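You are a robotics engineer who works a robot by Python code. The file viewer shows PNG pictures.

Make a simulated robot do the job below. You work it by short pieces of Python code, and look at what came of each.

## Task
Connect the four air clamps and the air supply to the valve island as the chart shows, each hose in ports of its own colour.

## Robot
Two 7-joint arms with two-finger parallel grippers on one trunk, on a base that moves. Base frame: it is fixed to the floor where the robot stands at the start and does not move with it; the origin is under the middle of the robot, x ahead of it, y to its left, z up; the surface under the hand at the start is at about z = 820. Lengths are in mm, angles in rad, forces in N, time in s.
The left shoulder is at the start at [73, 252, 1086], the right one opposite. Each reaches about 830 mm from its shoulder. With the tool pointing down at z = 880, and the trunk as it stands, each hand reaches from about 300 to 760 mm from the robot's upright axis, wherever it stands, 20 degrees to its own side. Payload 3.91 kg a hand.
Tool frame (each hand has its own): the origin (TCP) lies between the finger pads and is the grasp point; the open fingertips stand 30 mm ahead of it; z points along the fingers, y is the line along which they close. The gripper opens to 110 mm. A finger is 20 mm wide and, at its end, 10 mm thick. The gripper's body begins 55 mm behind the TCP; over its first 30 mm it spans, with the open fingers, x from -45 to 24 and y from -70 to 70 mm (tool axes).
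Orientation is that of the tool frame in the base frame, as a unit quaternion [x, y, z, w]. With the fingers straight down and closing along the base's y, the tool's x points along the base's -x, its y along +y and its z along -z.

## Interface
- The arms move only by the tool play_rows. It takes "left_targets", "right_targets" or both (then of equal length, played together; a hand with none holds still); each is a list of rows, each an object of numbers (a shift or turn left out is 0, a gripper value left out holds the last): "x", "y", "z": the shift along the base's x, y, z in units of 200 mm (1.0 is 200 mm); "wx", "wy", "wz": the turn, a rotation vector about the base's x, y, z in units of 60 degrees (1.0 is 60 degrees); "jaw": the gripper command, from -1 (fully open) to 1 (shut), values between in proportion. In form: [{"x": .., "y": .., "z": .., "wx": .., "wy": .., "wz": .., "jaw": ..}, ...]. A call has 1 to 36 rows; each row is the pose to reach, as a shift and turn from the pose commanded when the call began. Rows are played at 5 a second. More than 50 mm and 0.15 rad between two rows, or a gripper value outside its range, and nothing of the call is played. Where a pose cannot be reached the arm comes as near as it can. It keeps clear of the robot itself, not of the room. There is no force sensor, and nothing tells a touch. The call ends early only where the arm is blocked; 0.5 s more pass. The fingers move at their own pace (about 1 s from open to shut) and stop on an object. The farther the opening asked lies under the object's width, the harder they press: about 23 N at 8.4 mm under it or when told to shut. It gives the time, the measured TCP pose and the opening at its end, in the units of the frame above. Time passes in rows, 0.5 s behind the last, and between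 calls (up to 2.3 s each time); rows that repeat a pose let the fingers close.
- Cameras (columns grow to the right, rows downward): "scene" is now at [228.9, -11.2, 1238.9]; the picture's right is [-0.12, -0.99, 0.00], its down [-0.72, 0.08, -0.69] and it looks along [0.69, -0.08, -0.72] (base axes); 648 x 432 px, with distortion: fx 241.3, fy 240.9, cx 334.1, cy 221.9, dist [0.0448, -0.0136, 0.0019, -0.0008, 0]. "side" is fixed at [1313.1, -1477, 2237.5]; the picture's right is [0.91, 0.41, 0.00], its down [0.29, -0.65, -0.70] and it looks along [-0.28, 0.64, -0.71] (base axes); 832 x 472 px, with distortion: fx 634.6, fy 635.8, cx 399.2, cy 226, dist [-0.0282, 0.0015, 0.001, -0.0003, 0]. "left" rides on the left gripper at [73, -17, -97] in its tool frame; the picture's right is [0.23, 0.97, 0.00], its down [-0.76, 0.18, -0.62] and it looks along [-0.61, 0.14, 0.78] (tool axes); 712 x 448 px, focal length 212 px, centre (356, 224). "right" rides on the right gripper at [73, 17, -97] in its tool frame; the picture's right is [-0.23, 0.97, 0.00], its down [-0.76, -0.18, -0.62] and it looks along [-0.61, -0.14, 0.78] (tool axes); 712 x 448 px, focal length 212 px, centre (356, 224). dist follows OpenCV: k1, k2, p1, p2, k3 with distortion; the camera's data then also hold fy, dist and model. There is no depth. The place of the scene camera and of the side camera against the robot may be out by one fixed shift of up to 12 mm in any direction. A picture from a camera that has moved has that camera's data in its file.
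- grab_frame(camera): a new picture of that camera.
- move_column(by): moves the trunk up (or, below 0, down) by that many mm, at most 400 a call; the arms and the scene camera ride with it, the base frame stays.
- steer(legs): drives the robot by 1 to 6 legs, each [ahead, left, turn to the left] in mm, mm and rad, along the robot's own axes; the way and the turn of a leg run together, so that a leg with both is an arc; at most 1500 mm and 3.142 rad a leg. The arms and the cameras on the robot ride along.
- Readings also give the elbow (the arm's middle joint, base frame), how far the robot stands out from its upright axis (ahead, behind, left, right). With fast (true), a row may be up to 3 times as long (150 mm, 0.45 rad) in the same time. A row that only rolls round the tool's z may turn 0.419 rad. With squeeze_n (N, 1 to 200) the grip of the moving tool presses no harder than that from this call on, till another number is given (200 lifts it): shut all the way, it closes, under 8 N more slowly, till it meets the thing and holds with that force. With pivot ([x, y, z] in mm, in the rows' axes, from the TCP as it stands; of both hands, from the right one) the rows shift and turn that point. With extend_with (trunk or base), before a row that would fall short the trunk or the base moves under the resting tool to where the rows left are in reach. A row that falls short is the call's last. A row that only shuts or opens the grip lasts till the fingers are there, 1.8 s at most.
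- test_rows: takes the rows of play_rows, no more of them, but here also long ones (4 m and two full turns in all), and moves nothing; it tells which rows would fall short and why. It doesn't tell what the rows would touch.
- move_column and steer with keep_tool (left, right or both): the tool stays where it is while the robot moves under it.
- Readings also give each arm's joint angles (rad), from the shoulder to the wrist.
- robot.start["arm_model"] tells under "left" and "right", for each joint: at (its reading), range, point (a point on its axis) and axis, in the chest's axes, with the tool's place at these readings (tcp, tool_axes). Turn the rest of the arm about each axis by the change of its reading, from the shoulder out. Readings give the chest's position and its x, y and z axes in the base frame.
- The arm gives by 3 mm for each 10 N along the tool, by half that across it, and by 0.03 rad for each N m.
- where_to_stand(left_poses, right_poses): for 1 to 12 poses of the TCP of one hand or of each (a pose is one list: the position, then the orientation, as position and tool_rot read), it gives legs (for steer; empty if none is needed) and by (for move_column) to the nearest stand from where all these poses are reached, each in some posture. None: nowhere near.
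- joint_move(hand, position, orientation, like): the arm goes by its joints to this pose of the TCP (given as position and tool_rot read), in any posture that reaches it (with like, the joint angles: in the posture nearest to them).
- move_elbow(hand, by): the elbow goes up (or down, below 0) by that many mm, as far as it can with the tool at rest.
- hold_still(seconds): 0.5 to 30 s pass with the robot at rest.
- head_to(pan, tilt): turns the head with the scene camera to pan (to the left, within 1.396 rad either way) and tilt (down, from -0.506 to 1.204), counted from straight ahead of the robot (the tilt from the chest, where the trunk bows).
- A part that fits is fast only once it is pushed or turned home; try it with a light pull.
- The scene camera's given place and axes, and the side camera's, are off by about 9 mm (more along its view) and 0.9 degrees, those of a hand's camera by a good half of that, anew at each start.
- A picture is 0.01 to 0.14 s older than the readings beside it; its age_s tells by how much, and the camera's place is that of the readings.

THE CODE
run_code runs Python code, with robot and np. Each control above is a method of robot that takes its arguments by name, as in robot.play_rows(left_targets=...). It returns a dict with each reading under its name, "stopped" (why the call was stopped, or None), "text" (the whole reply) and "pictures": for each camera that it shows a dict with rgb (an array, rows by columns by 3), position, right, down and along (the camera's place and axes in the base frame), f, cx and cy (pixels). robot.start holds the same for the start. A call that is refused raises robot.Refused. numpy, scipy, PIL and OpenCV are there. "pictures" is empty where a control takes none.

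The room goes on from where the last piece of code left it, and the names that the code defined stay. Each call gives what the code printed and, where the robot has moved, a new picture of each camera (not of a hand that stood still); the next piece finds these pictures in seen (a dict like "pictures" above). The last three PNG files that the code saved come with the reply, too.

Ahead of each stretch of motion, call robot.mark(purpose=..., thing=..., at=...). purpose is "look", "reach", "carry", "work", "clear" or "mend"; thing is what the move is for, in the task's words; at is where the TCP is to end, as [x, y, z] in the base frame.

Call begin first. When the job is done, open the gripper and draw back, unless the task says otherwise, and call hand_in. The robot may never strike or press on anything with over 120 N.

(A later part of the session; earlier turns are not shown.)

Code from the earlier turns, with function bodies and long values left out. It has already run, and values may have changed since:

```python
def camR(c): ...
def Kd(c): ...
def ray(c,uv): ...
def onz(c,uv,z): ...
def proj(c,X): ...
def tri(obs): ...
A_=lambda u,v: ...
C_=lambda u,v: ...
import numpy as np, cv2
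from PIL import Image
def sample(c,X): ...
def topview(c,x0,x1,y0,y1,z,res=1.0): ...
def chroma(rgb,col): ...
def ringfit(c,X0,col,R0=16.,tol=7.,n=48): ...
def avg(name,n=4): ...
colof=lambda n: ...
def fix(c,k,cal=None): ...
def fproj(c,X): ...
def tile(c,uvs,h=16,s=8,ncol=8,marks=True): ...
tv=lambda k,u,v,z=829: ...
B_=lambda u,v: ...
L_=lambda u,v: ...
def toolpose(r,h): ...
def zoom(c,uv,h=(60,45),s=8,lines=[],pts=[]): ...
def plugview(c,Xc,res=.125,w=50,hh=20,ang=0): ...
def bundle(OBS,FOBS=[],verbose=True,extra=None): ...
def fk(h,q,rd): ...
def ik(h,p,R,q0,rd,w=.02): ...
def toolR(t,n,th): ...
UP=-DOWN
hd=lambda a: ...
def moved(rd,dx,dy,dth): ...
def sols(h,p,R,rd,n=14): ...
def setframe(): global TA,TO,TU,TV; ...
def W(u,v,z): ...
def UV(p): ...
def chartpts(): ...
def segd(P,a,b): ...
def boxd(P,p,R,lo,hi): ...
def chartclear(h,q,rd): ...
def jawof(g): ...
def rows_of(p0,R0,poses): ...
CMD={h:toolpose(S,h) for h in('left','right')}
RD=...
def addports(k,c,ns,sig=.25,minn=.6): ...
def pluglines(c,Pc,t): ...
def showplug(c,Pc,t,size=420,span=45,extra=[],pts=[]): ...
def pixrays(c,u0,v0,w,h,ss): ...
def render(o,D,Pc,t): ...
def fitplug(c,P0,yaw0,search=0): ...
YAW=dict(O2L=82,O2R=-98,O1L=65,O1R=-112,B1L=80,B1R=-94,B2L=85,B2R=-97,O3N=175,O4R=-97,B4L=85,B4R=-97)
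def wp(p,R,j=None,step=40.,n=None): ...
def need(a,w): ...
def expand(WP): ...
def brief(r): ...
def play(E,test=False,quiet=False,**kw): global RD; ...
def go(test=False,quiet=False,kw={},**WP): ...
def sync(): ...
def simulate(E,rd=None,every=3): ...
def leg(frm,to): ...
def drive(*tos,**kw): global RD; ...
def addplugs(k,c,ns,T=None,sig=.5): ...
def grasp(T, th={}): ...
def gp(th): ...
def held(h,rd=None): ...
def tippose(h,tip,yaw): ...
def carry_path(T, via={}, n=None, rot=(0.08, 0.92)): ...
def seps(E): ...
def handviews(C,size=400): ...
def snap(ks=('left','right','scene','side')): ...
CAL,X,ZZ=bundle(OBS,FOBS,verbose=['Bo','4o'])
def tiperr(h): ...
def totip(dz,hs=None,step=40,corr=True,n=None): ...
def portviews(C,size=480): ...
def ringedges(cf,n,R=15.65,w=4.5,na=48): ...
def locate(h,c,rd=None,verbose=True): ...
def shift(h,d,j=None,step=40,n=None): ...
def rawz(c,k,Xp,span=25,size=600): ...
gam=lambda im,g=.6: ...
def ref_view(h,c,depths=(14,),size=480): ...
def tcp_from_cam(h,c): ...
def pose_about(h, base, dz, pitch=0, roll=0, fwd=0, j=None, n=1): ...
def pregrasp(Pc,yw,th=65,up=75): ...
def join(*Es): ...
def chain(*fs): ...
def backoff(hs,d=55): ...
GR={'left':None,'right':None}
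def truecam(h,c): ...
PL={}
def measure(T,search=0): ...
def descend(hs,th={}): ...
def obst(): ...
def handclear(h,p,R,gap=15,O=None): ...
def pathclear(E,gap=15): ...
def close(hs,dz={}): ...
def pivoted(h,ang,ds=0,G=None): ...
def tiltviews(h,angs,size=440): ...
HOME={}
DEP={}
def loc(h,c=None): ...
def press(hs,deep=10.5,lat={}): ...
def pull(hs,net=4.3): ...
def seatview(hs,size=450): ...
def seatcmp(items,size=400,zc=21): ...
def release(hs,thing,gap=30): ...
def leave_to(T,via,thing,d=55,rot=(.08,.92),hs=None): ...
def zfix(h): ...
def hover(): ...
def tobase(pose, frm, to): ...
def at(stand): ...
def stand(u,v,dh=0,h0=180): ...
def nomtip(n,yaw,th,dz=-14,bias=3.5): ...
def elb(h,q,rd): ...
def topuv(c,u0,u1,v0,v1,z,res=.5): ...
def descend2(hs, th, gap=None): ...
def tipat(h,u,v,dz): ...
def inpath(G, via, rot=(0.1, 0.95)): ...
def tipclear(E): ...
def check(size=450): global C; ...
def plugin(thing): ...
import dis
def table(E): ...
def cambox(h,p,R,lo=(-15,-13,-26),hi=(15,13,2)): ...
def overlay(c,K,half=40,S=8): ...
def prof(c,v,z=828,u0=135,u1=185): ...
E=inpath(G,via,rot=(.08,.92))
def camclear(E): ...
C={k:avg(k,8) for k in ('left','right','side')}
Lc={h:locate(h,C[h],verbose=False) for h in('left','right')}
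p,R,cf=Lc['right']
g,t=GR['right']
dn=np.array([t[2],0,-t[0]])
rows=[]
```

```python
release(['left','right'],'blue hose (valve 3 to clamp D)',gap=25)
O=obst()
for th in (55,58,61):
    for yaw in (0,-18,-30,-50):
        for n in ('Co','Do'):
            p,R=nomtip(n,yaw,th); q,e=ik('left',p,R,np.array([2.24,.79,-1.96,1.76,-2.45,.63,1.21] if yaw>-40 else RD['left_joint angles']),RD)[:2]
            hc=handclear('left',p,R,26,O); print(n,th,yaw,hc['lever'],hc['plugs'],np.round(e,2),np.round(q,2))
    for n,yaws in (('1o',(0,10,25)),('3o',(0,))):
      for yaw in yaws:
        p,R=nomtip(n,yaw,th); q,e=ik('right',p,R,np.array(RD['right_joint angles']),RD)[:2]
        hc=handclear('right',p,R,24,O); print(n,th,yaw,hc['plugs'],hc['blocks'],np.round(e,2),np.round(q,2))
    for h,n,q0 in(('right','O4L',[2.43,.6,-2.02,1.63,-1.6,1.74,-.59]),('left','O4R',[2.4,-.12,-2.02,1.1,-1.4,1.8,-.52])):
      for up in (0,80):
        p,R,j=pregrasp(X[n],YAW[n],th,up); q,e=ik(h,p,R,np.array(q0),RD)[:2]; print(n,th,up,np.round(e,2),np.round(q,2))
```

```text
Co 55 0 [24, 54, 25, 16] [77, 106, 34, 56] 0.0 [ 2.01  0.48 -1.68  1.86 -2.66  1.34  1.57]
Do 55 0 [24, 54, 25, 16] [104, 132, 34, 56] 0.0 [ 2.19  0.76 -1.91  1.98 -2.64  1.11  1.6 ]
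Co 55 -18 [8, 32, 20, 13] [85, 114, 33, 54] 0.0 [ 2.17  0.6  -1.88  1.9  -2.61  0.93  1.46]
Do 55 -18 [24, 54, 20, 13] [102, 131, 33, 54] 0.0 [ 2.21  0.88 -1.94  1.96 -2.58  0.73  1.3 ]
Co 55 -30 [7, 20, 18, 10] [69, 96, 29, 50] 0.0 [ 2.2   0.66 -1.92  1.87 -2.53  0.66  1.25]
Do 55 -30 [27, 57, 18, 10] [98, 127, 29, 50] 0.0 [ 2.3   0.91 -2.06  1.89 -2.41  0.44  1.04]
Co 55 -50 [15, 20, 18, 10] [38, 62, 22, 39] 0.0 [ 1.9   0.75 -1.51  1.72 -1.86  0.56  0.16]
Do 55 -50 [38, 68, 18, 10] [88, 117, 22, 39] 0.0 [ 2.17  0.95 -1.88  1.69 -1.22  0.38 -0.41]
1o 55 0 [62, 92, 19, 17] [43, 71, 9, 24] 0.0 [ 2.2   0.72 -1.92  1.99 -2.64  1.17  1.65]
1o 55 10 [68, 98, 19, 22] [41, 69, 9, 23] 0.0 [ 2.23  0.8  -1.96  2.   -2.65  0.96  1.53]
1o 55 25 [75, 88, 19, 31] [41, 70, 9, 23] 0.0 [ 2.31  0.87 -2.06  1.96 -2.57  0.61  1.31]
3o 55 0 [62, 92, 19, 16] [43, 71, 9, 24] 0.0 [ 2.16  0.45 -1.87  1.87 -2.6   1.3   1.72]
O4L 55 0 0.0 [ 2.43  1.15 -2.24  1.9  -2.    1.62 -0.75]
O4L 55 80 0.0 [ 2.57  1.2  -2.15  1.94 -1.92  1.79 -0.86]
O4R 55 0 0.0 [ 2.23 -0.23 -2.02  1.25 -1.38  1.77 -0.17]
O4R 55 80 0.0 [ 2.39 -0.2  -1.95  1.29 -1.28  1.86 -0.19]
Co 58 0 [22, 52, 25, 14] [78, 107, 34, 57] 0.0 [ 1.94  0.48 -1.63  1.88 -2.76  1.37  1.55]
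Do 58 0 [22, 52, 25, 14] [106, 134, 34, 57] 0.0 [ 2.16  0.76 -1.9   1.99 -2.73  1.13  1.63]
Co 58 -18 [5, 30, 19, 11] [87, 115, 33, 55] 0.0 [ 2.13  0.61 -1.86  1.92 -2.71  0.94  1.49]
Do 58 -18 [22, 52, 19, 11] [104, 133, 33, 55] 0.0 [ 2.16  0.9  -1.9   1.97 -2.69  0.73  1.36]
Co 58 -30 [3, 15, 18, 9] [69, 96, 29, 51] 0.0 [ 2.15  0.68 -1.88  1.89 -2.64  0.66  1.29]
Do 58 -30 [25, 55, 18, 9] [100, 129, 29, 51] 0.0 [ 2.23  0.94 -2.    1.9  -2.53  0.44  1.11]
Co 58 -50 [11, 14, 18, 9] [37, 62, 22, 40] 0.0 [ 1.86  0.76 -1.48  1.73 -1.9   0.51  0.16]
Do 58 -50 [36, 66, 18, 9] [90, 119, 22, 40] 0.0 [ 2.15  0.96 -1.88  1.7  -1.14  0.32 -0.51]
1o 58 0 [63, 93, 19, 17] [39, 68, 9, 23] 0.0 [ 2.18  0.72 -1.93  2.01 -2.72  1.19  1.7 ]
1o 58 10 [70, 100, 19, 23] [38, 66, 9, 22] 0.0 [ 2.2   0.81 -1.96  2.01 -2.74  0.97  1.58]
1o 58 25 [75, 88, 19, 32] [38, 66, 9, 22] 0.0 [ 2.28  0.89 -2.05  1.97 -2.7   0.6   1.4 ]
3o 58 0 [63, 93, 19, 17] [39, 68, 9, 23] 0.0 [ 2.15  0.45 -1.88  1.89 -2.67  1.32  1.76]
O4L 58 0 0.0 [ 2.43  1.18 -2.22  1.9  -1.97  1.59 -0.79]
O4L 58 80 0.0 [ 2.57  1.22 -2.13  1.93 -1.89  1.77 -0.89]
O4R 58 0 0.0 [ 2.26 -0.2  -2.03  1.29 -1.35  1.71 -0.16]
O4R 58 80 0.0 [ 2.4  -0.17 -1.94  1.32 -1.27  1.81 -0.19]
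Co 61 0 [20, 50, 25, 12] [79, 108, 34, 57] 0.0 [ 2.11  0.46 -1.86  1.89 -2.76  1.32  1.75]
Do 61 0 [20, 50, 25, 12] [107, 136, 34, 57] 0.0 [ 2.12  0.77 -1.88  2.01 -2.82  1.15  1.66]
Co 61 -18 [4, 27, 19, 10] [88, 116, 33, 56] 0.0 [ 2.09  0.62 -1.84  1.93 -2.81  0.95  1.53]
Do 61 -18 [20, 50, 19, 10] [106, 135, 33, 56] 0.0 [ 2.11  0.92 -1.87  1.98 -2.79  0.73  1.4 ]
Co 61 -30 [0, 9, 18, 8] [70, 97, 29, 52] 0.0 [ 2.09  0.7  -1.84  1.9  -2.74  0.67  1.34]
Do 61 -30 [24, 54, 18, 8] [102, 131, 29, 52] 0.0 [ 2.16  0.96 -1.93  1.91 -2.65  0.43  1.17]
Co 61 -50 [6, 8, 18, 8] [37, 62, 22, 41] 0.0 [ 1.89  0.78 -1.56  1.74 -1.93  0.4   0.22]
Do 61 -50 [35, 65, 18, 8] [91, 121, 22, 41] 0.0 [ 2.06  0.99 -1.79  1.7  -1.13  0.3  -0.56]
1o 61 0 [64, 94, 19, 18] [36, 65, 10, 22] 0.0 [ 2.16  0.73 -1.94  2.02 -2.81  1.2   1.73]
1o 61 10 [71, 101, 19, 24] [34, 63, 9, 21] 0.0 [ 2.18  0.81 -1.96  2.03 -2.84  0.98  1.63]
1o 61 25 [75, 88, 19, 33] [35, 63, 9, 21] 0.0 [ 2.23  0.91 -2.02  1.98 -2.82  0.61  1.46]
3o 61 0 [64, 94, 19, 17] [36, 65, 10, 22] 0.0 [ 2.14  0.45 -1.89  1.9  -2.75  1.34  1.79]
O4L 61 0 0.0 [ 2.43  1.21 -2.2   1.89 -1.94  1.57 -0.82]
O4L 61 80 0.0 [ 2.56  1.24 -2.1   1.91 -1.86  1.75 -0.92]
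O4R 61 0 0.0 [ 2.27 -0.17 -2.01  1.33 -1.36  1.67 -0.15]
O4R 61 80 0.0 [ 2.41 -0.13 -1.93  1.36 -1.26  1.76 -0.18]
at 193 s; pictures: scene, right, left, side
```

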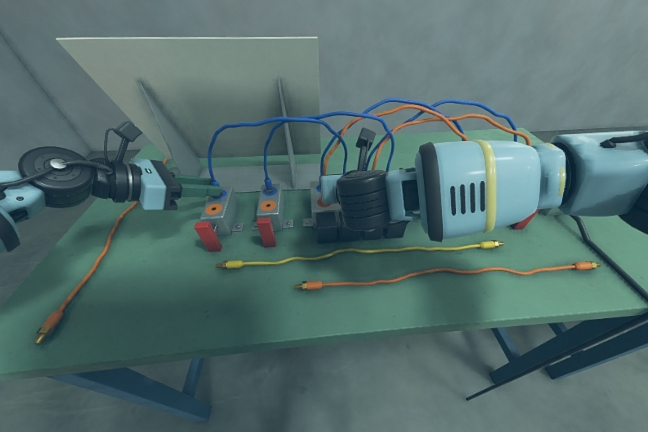

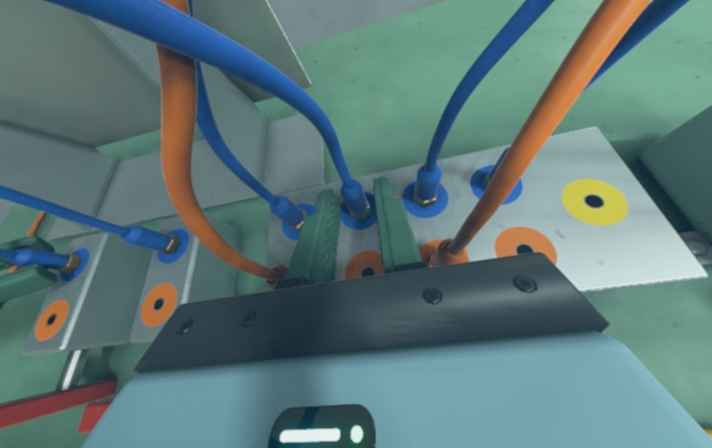

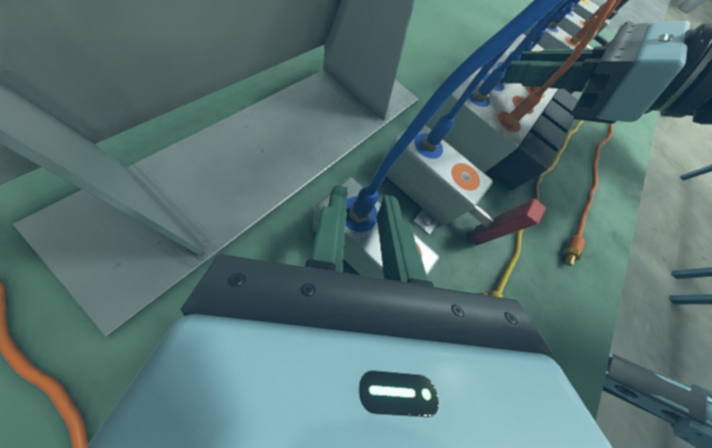

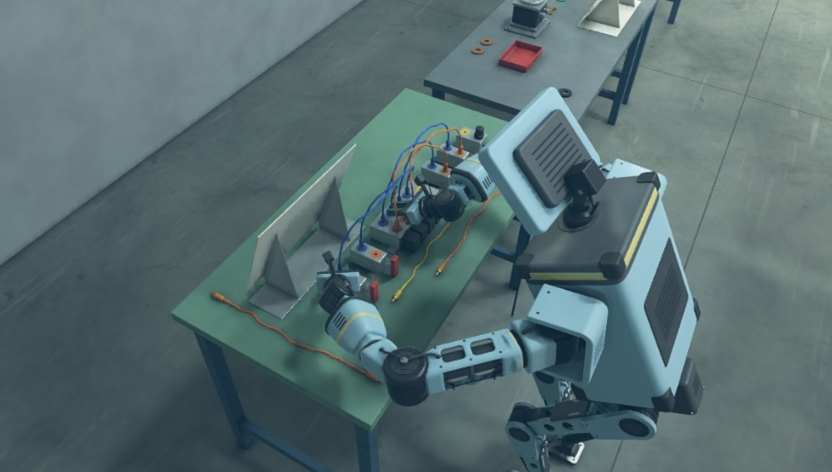

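```python
TH={'left':57,'right':57}
T={'left':pregrasp(X['O4R'],YAW['O4R'],57,80),'right':pregrasp(X['O4L'],YAW['O4L'],57,80)}
via={'left':[W(110,-385,945),W(195,-285,935)],'right':[W(135,-70,930),W(195,115,935)]}
E=leave_to(T,via,'',d=60,rot=(.12,.95)); camclear(E); table(E); play(E,test=True)
print([round(np.linalg.norm((a[0]-190*a[1][:,2])-(b[0]-190*b[1][:,2]))) for a,b in zip(E['left'],E['right'])])
```

```text
left ik err 0.0 end q [ 2.44 -0.19 -1.99  1.31 -1.22  1.78 -0.2 ] elbow [ 994. -485. 1185.] chart {'up': 335, 'fore': 224, 'wrist': 167, 'body': 133, 'cam': 134}
right ik err 0.0 end q [ 2.59  1.21 -2.16  1.93 -1.9   1.77 -0.88] elbow [1237.  211. 1142.] chart {'up': 444, 'fore': 282, 'wrist': 235, 'body': 227, 'cam': 201}
left {'blocks': [100, 122, 41, 58], 'lever': [80, 111, 33, 49], 'knob': [486, 467, 544, 516], 'plugs': [104, 124, 42, 68]}
right {'blocks': [63, 88, 39, 52], 'lever': [76, 99, 68, 73], 'knob': [124, 152, 120, 119], 'plugs': [82, 112, 13, 26]}
left cam {'blocks': 115, 'lever': 156, 'knob': 418, 'plugs': 129}
right cam {'blocks': 146, 'lever': 97, 'knob': 209, 'plugs': 108}
left
  tcp [  22. -408.  917.] tip [   7. -387.  902.] cam [  36. -457. 1028.] None
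  tcp [  33. -423.  927.] tip [  18. -402.  912.] cam [  46. -472. 1039.] None
  tcp [  43. -438.  938.] tip [  28. -417.  923.] cam [  56. -487. 1049.] None
  tcp [  51. -436.  940.] tip [  36. -415.  925.] cam [  64. -485. 1052.] 0.35
  tcp [  60. -434.  943.] tip [  45. -413.  928.] cam [  74. -483. 1055.] 0.35
  tcp [  70. -431.  948.] tip [  56. -410.  931.] cam [  80. -471. 1063.] 0.35
  tcp [  81. -426.  954.] tip [  68. -406.  934.] cam [  86. -455. 1073.] 0.35
  tcp [  93. -419.  959.] tip [  81. -401.  937.] cam [  93. -436. 1080.] 0.35
  tcp [ 107. -409.  963.] tip [  96. -394.  940.] cam [ 103. -415. 1085.] 0.35
  tcp [ 122. -396.  966.] tip [ 112. -383.  941.] cam [ 114. -389. 1088.] 0.35
  tcp [ 138. -379.  968.] tip [ 130. -368.  941.] cam [ 127. -360. 1088.] 0.35
  tcp [ 155. -360.  968.] tip [ 148. -351.  940.] cam [ 140. -328. 1086.] 0.35
  tcp [ 171. -338.  967.] tip [ 165. -332.  938.] cam [ 153. -294. 1080.] 0.35
  tcp [ 185. -314.  965.] tip [ 180. -311.  935.] cam [ 166. -260. 1073.] 0.35
  tcp [ 197. -291.  962.] tip [ 193. -290.  932.] cam [ 176. -225. 1063.] 0.35
  tcp [ 205. -268.  958.] tip [ 202. -271.  928.] cam [ 183. -192. 1052.] 0.35
  tcp [ 211. -247.  954.] tip [ 209. -252.  924.] cam [ 188. -162. 1039.] 0.35
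  tcp [ 214. -227.  949.] tip [ 213. -235.  920.] cam [ 191. -133. 1024.] 0.35
  tcp [ 216. -208.  944.] tip [ 215. -219.  916.] cam [ 193. -106. 1009.] 0.35
  tcp [ 217. -191.  940.] tip [ 217. -204.  913.] cam [195. -83. 993.] 0.35
  tcp [ 217. -176.  935.] tip [ 218. -192.  910.] cam [197. -62. 977.] 0.35
  tcp [ 218. -164.  932.] tip [ 218. -181.  907.] cam [198. -51. 973.] 0.35
right
  tcp [ 41. -97. 917.] tip [ 14. -97. 902.] cam [  90.  -80. 1027.] None
  tcp [ 59. -97. 927.] tip [ 33. -97. 912.] cam [ 108.  -80. 1038.] None
  tcp [ 77. -97. 937.] tip [ 51. -97. 922.] cam [ 127.  -80. 1048.] None
  tcp [ 86. -98. 937.] tip [ 60. -98. 923.] cam [ 136.  -81. 1048.] 0.35
  tcp [ 97. -99. 937.] tip [ 70. -99. 923.] cam [ 146.  -82. 1048.] 0.35
  tcp [108. -99. 939.] tip [  82. -100.  923.] cam [ 150.  -86. 1053.] 0.35
  tcp [119. -97. 941.] tip [ 95. -98. 923.] cam [ 151.  -90. 1060.] 0.35
  tcp [131. -92. 944.] tip [109. -93. 924.] cam [ 153.  -93. 1065.] 0.35
  tcp [143. -82. 947.] tip [123. -83. 925.] cam [ 156.  -91. 1068.] 0.35
  tcp [155. -65. 950.] tip [136. -66. 926.] cam [ 159.  -83. 1071.] 0.35
  tcp [167. -40. 953.] tip [150. -40. 928.] cam [ 162.  -68. 1072.] 0.35
  tcp [177.  -9. 956.] tip [163.  -8. 930.] cam [ 166.  -46. 1072.] 0.35
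  tcp [187.  27. 959.] tip [174.  29. 932.] cam [ 169.  -20. 1070.] 0.35
  tcp [195.  66. 960.] tip [185.  69. 932.] cam [ 173.    9. 1066.] 0.35
  tcp [202. 106. 960.] tip [194. 110. 932.] cam [ 176.   38. 1059.] 0.35
  tcp [208. 144. 958.] tip [201. 150. 930.] cam [ 179.   67. 1049.] 0.35
  tcp [212. 179. 955.] tip [207. 188. 927.] cam [ 182.   94. 1037.] 0.35
  tcp [215. 213. 951.] tip [211. 223. 923.] cam [ 185.  119. 1024.] 0.35
  tcp [217. 243. 946.] tip [215. 256. 918.] cam [ 189.  142. 1009.] 0.35
  tcp [219. 271. 941.] tip [218. 285. 914.] cam [194. 163. 993.] 0.35
  tcp [220. 295. 936.] tip [221. 311. 910.] cam [200. 182. 978.] 0.35
  tcp [223. 317. 932.] tip [223. 333. 907.] cam [203. 203. 973.] 0.35
22 rows: every row is in reach
[455, 471, 488, 485, 482, 477, 468, 457, 444, 431, 419, 407, 395, 383, 371, 357, 341, 324, 305, 286, 265, 275]
at 193 s; pictures: scene, side
```

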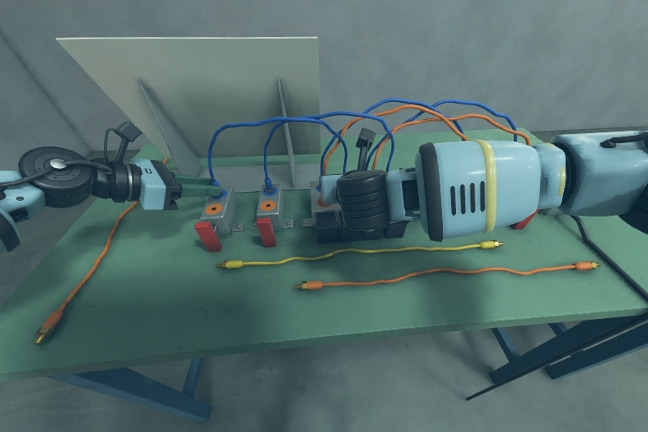

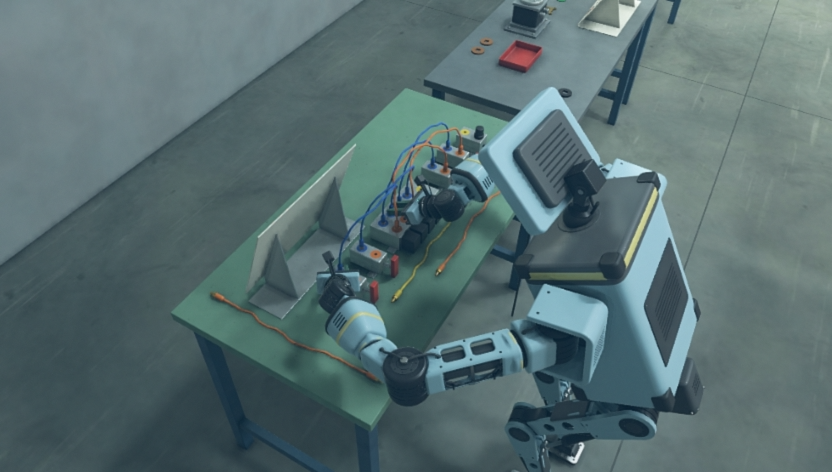

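```python
for i in range(3,6): E['right'][i]=E['right'][i][:2]+(None,)
robot.mark(purpose='reach',thing='orange hose (valve 1 to clamp C)',at=T['right'][0].round(1).tolist())
play(E)
a=measure({'left':(X['O4R'],YAW['O4R']),'right':(X['O4L'],YAW['O4L'])},search=8)
Image.fromarray(gam(a,.7)).save('a.png'); print([UV(PL[h]['P']) for h in PL])
```

```text
t=198.6 stopped=None
 left p=[ 922.1 -299.6  930.7] err=[ 0.76  1.34 -1.16] rot=[-0.13 -0.14  0.06] gap=36.3 q=[2.419, -0.188, -1.962, 1.311, -1.241, 1.808, -0.194] el=[ 989. -486. 1180.]
 right p=[982.7 175.1 933.3] err=[ 3.67 -2.    1.44] rot=[-0.09 -0.05  0.04] gap=36.3 q=[2.583, 1.227, -2.136, 1.944, -1.901, 1.789, -0.88] el=[1237.  213. 1140.]
 base [1383.6, -360.2, 3.041] chest [1332.4, -355.5, 1099.7]
left plug [ 920.39 -311.26  828.  ] off [-0.03  0.6 ] yaw -96.2 true-cmd [ 0.55  0.53 -0.25]
right plug [979.36 189.67 828.  ] off [-1.17  1.71] yaw 82.8 true-cmd [ 2.65 -1.85  1.86]
[array([ 218.1 , -174.81,  828.  ]), array([221.45, 329.57, 828.  ])]
at 199 s; pictures: scene, right, left, side, a.png
```

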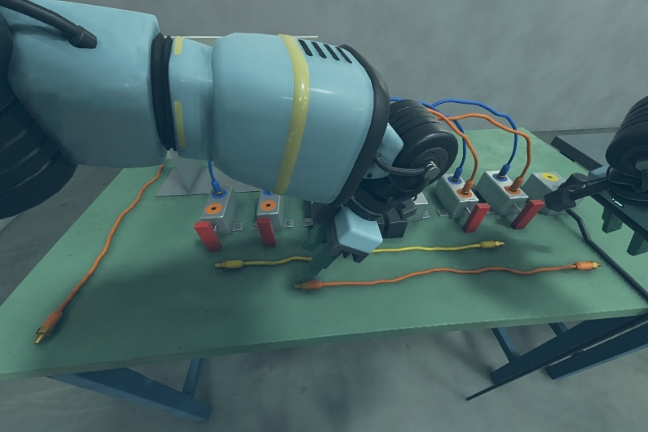

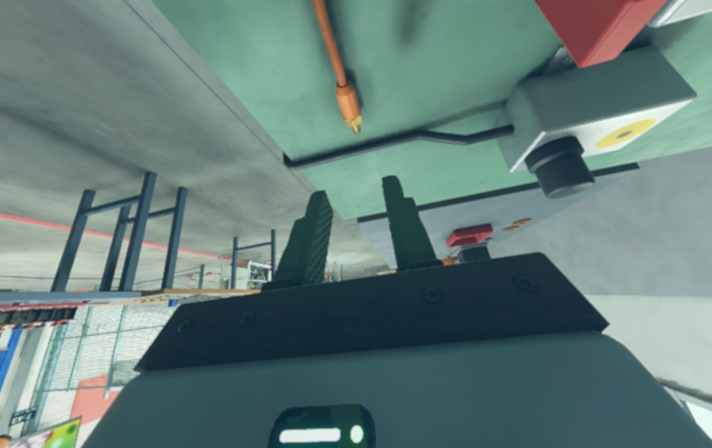

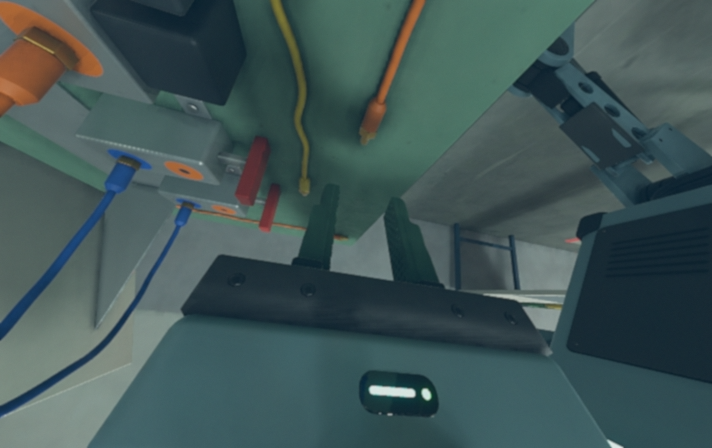

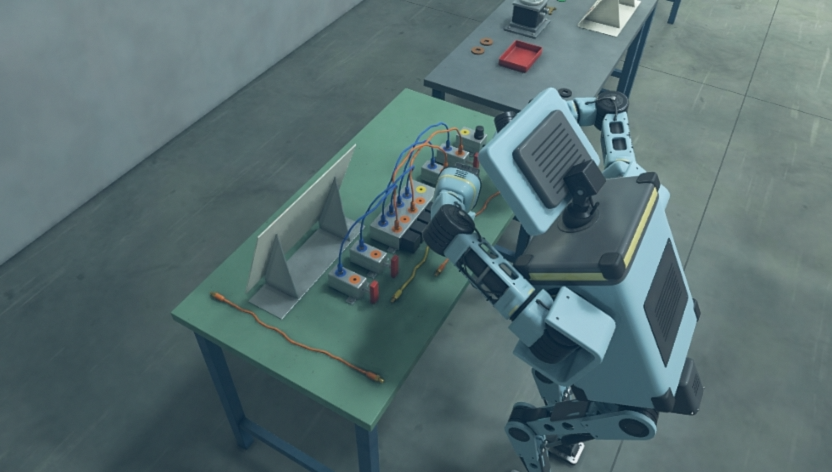

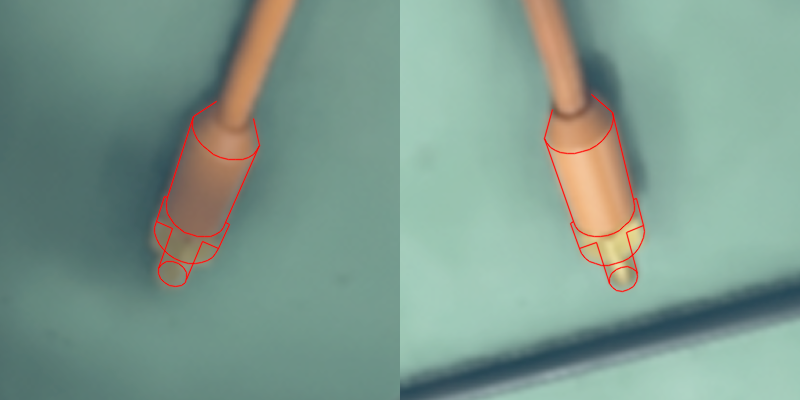

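```python
BIAS={'left':3.2,'right':3.2}
robot.mark(purpose='reach',thing='orange hose (valve 1 to clamp C)',at=pregrasp(PL['right']['P'],PL['right']['yaw'],57,0)[0].round(1).tolist())
a=descend(['left','right'],TH,gap=26); Image.fromarray(gam(a,.7)).save('a.png'); print({h:zfix(h) for h in TH},gp(57))
```

```text
t=200.0 stopped=None
 left p=[ 922.1 -297.2  851.7] err=[0.75 0.51 0.07] rot=[ 0.08 -0.02  0.42] gap=26.0 q=[2.271, -0.222, -2.023, 1.278, -1.354, 1.73, -0.168] el=[ 985. -479. 1126.]
 right p=[975.6 178.1 851.3] err=[0.66 0.63 1.14] rot=[-0.05  0.14 -0.14] gap=26.2 q=[2.386, 1.194, -2.149, 1.894, -2.002, 1.628, -0.805] el=[1219.  209. 1112.]
 base [1383.6, -360.2, 3.041] chest [1331.0, -356.4, 1096.9]
left in hand by pose [ 1.67 -0.93 27.73] by sight [ 0.9  -1.32 26.53] t [-0.84 -0.01  0.54] corner z 821.6 yaw2 -95.8
right in hand by pose [ 2.31 -2.61 26.31] by sight [ 1.5  -2.36 25.06] t [-0.84  0.    0.54] corner z 820.7 yaw2 82.4
{'left': 0.0, 'right': 0.0} [ 3.8   0.   25.98]
at 200 s; pictures: scene, right, left, side, a.png
```

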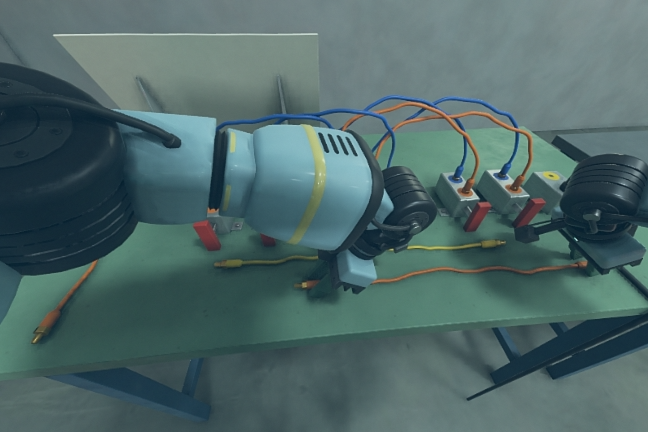

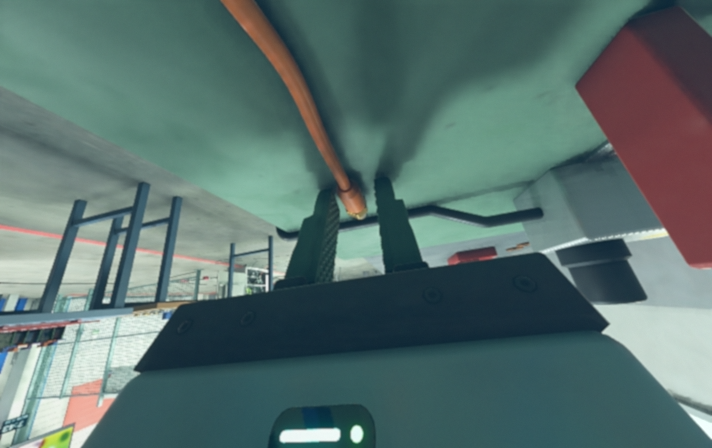

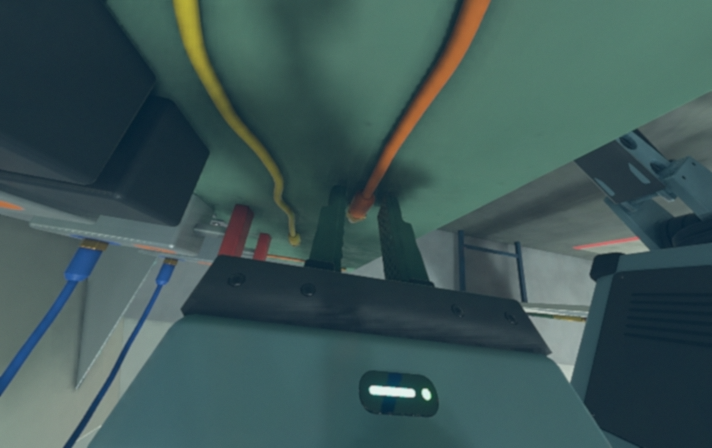

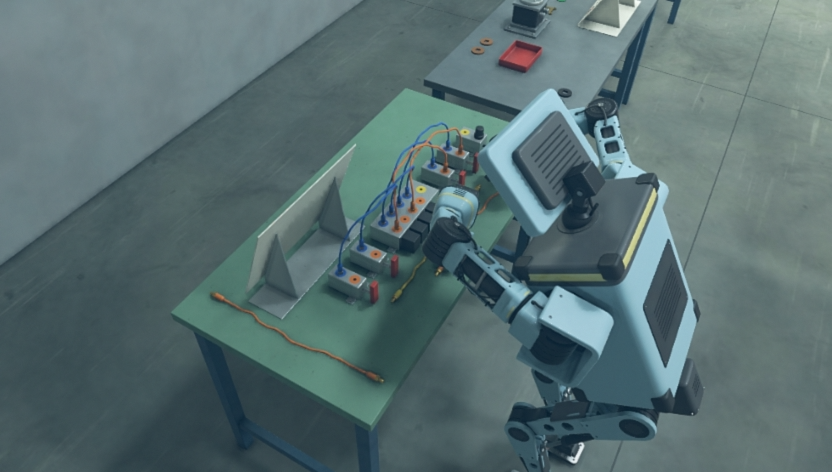

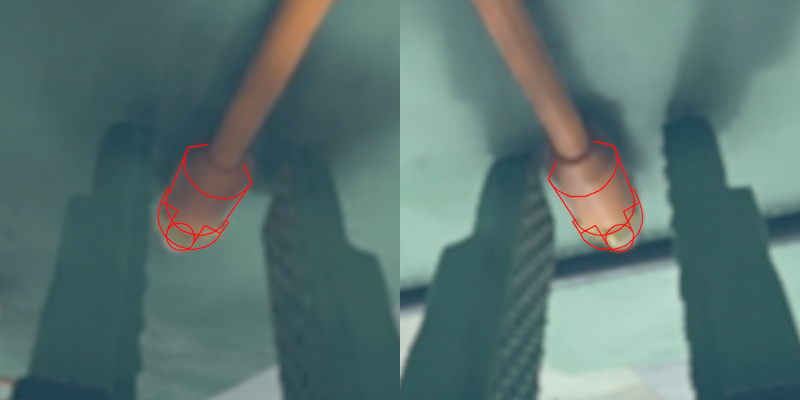

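```python
def close2(D):
    go(quiet=True,**{h:[shift(h,d,None,n=1),shift(h,d,1.0,n=1)] for h,d in D.items()})
    for h,d in D.items():
        g=GR[h][0]-np.array(d,float)@CMD[h][1]; g[1]=0; GR[h]=(g,GR[h][1]); print(h,'gap',RD[h+'_finger_gap'],g)
close2({'left':UP*-.3,'right':-1.8*hd(PL['right']['yaw'])})
PORT={'left':'Co','right':'1o'}; YW={'left':TA+180,'right':TA+180+5}
G={'left':[(120,-262.5,42),(85,-262.5,30),(56,-262.5,14),7],'right':[(140,6,28),(95,3,20),(58,1,12),7]}
via={'left':[W(212,-180,885),W(190,-215,935),W(155,-250,950)],'right':[W(218,305,885),W(205,220,930),W(178,90,940)]}
E=inpath(G,via,rot=(.08,.92))
seps(E); simulate(E); pathclear(E,13); tipclear(E); camclear(E); play(E,test=True)
```

```text
left gap 13.1 [ 1.12  0.   26.87]
right gap 13.4 [ 0.39  0.   26.67]
plug sep [502. 497. 488. 472. 445. 401. 353. 316. 289. 270. 266. 264.] min wrist 267 min cam 247
left ik err 0.0 end q [ 2.26  0.44 -1.91  1.89 -2.57  1.27  1.75] elbow [ 969. -691. 1123.] chart {'up': 320, 'fore': 256, 'wrist': 236, 'body': 234, 'cam': 195}
right ik err 0.0 end q [ 2.12  0.81 -1.76  2.03 -2.65  1.13  1.49] elbow [1108.  138. 1085.] chart {'up': 556, 'fore': 343, 'wrist': 272, 'body': 250, 'cam': 247}
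left {'blocks': [38, 57, 29, 43], 'lever': [34, 63, 33, 32], 'knob': [475, 451, 543, 510], 'plugs': [87, 100, 34, 58]}
right {'blocks': [56, 82, 29, 43], 'lever': [30, 44, 74, 76], 'knob': [89, 108, 132, 126], 'plugs': [76, 99, 25, 27]}
left plug to {'blocks': 5, 'lever': 11, 'knob': 552, 'plugs': 36}
right plug to {'blocks': 4, 'lever': 77, 'knob': 140, 'plugs': 36}
left cam {'blocks': 70, 'lever': 138, 'knob': 410, 'plugs': 118}
right cam {'blocks': 113, 'lever': 62, 'knob': 196, 'plugs': 123}
24 rows: every row is in reach
at 201 s; pictures: scene, right, left, side
```

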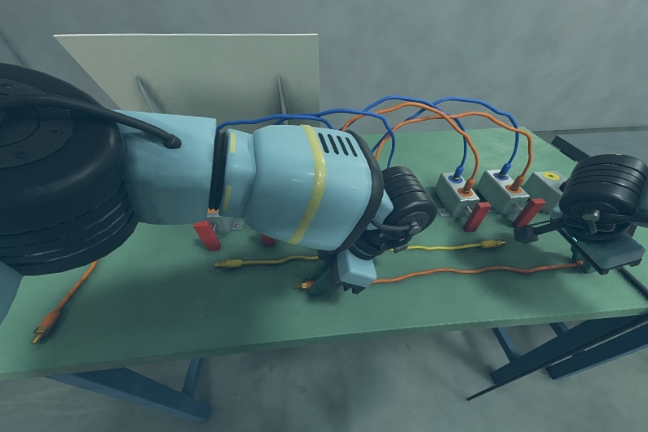

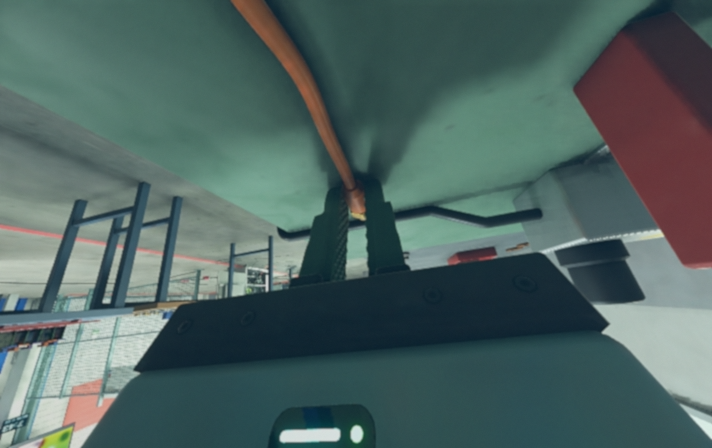

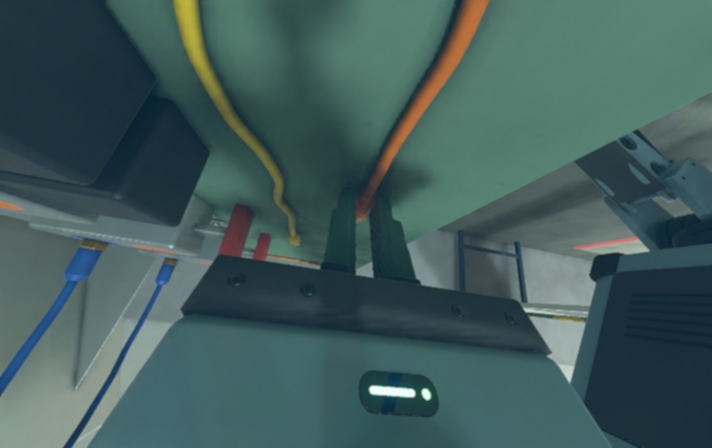

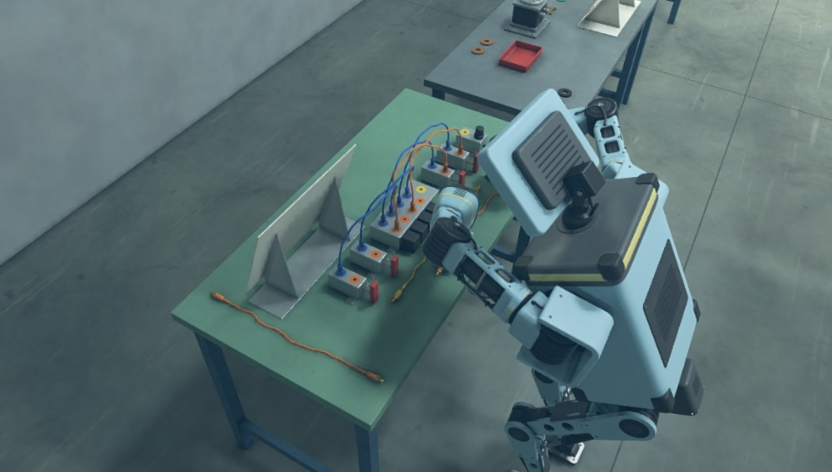

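```python
robot.mark(purpose='carry',thing='orange hose (valve 1 to clamp C)',at=E['right'][-1][0].round(1).tolist())
play(E); check()
```

```text
t=205.9 stopped=None
 left p=[ 764.6 -379.4  928.7] err=[-0.07  2.8   0.12] rot=[-0.07 -0.07 -0.28] gap=13.1 q=[2.321, 0.405, -2.009, 1.88, -2.548, 1.22, 1.817] el=[ 970. -681. 1148.]
 right p=[ 793.3 -118.7  929.8] err=[0.18 0.53 0.67] rot=[ 0.15 -0.32 -0.06] gap=13.3 q=[2.157, 0.792, -1.815, 2.021, -2.648, 1.119, 1.517] el=[1107.  138. 1097.]
 base [1383.6, -360.2, 3.041] chest [1332.5, -355.7, 1101.2]
left true-cmd [0.08 2.96 0.04]  tip [0.32 2.86 6.92] gap 13.1
right true-cmd [ 0.34 -0.    1.88]  tip [0.76 0.18 8.68] gap 13.3
at 206 s; pictures: scene, right, left, side, a.png
```

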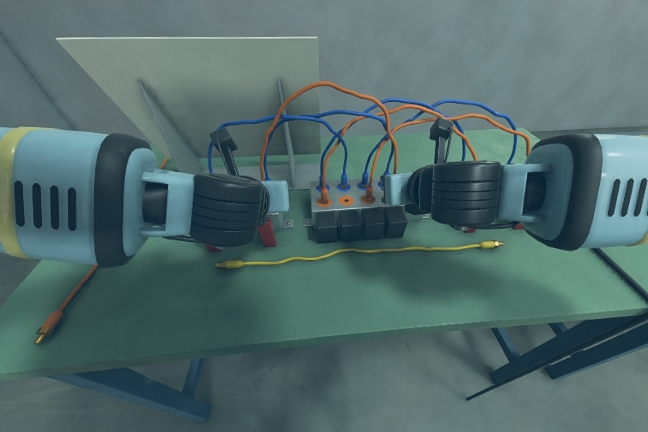

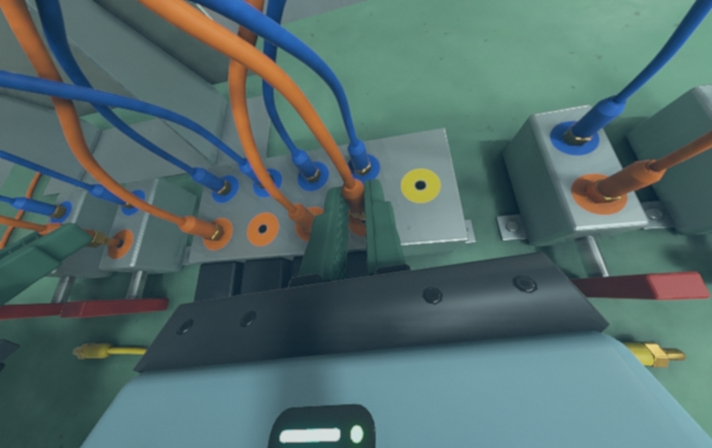

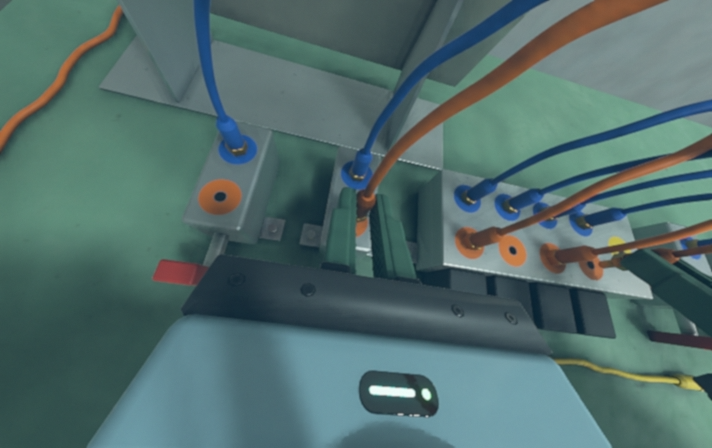

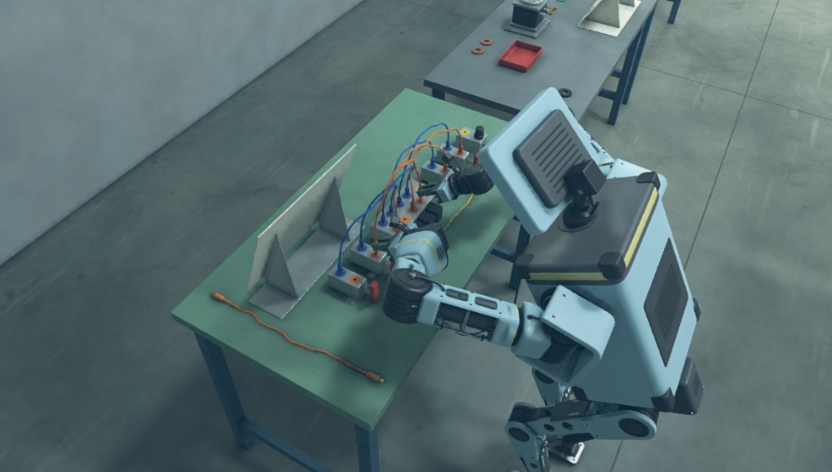

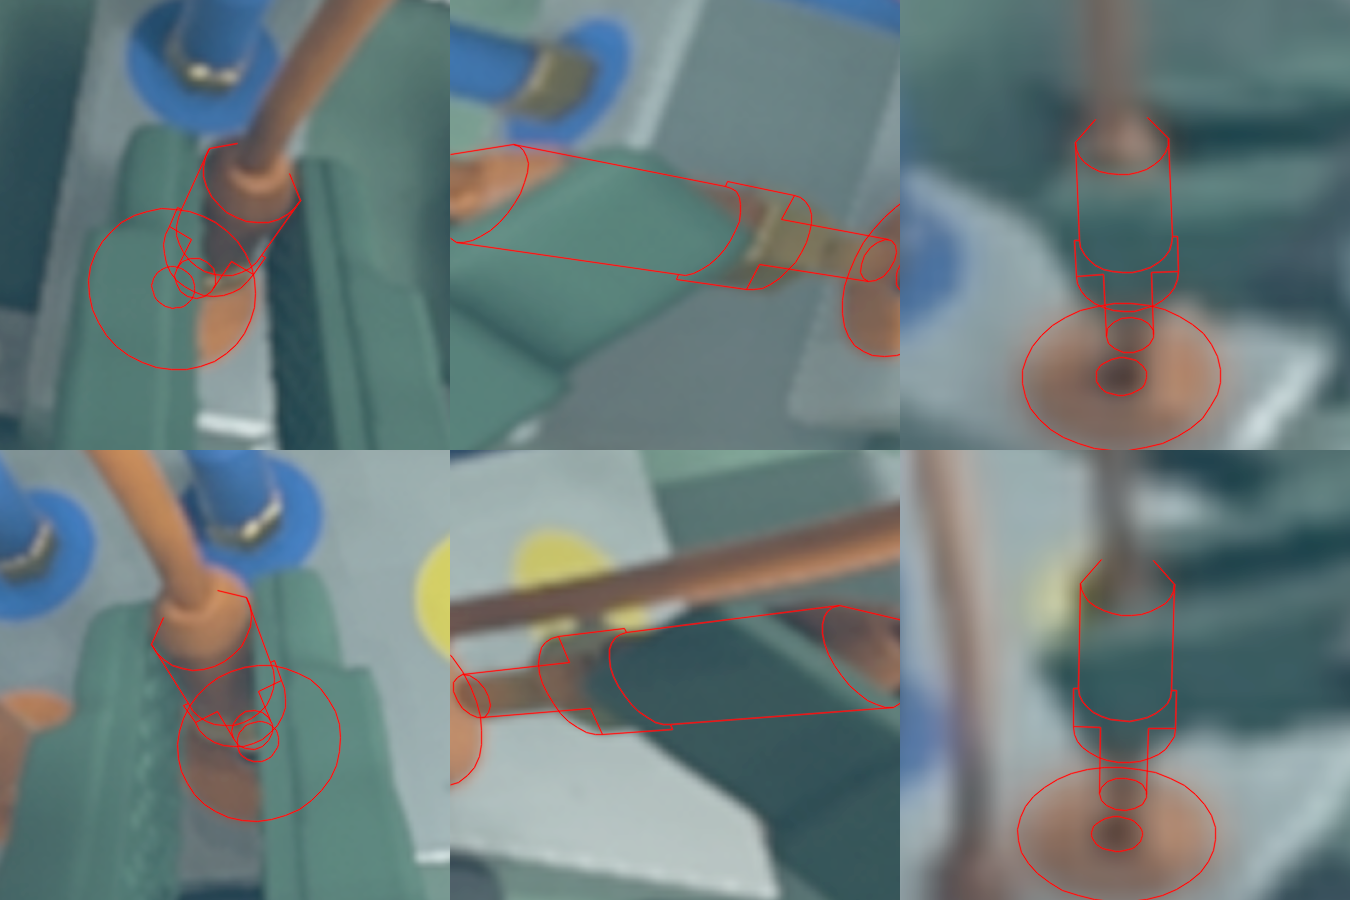

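```python
NB={'left':0.,'right':-.4}
plugin('orange hose (valve 1 to clamp C)')
```

```text
left pressed: tip [ -0.85   0.56 -10.81] lag 10.9 gap 12.8 q5 -2.599
right pressed: tip [  0.22   0.35 -13.12] lag 8.7 gap 13.3 q5 -2.712
at 208 s; pictures: scene, right, left, side, a.png
```

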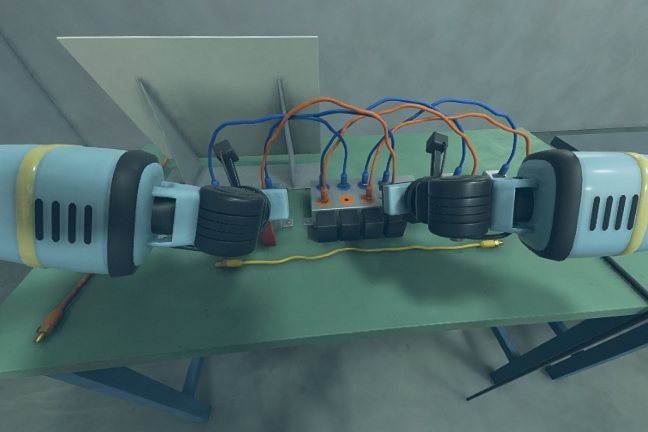

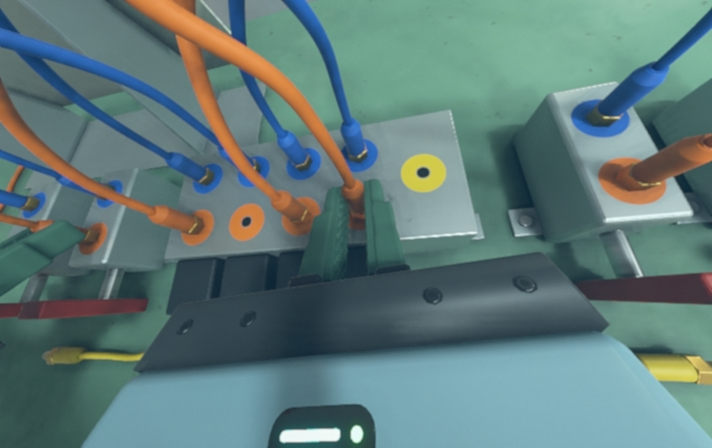

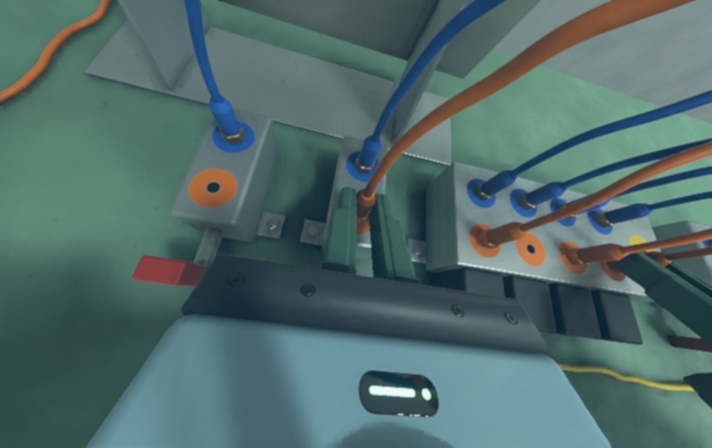

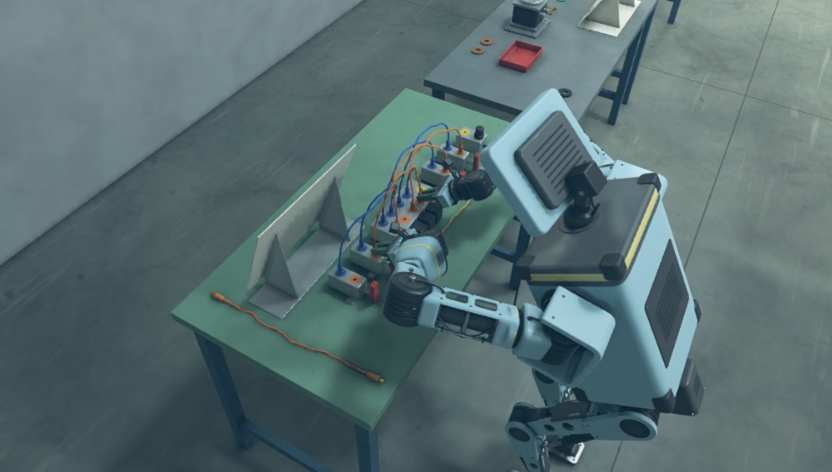

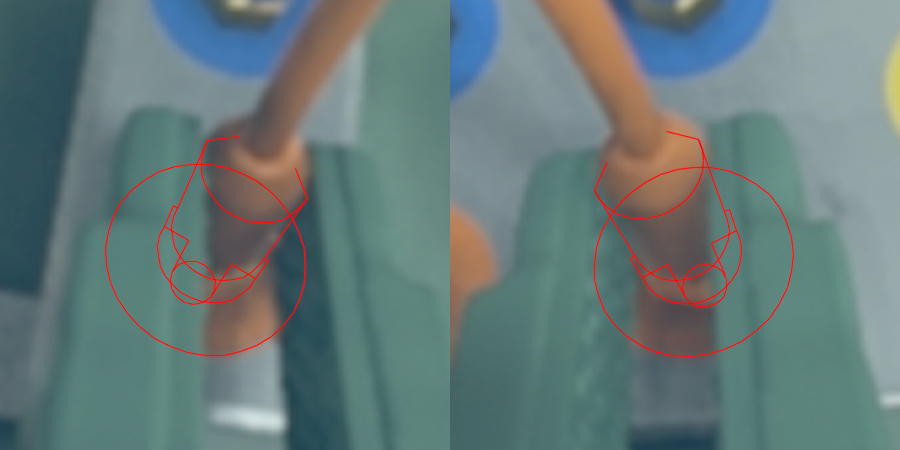

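```python
C={k:avg(k,6) for k in ('left','right','side')}
a=seatcmp([('right',C['right'],'Co'),('side',C['side'],'Co'),('right',C['right'],'4o')],450,20)
b=seatcmp([('left',C['left'],'1o'),('side',C['side'],'1o'),('left',C['left'],'2o')],450,20)
Image.fromarray(np.vstack([a,b])).save('a.png')
for h in PORT:
    p,R,cf=loc(h); print(h,'t',R@GR[h][1],'cmd t',CMD[h][1]@GR[h][1],'true-cmd',p-CMD[h][0],DEP[h],HOME[h] if h in HOME else None)
dis.dis(press)
```

```text
Traceback (most recent call last):
  File "code104", line 6, in <module>
    p,R,cf=loc(h); print(h,'t',R@GR[h][1],'cmd t',CMD[h][1]@GR[h][1],'true-cmd',p-CMD[h][0],DEP[h],HOME[h] if h in HOME else None)
    ^^^^^^
ValueError: too many values to unpack (expected 3)
at 208 s; pictures: a.png
```

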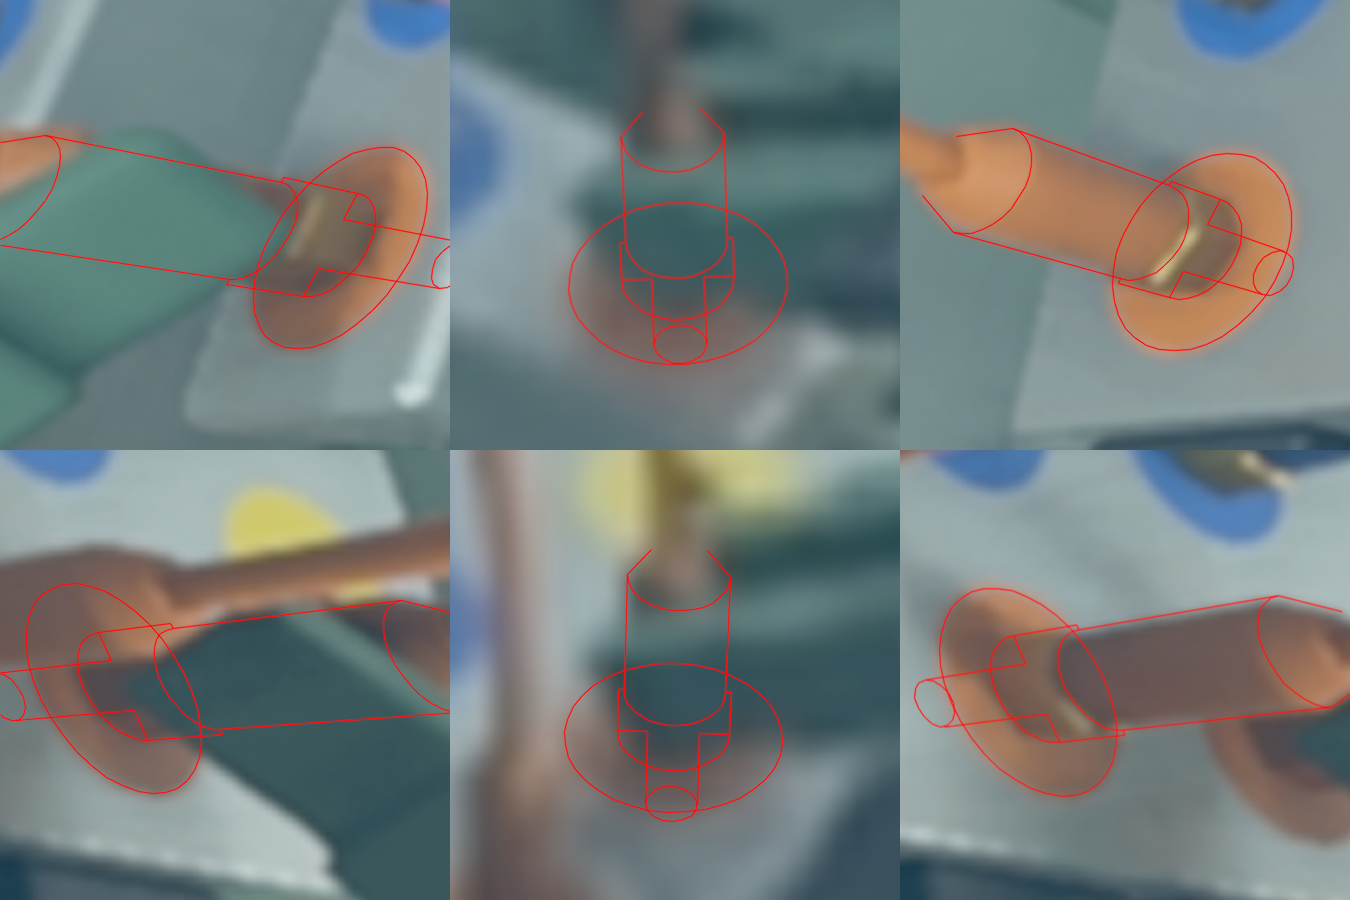

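```python
ok=pull(['left','right']); print(ok)
C={k:avg(k,6) for k in ('left','right')}
a=seatcmp([('right',C['right'],'Co'),('left',C['left'],'1o')],450,20)
Image.fromarray(np.vstack([a,seatview(['left','right'])])).save('a.png')
```

```text
left pulled: tip [ -0.     0.34 -10.84] rise -0.03 lag -4.2 gap 12.6
right pulled: tip [  0.32   0.35 -13.01] rise 0.11 lag -4.1 gap 13.3
True
at 209 s; pictures: scene, side, a.png
```

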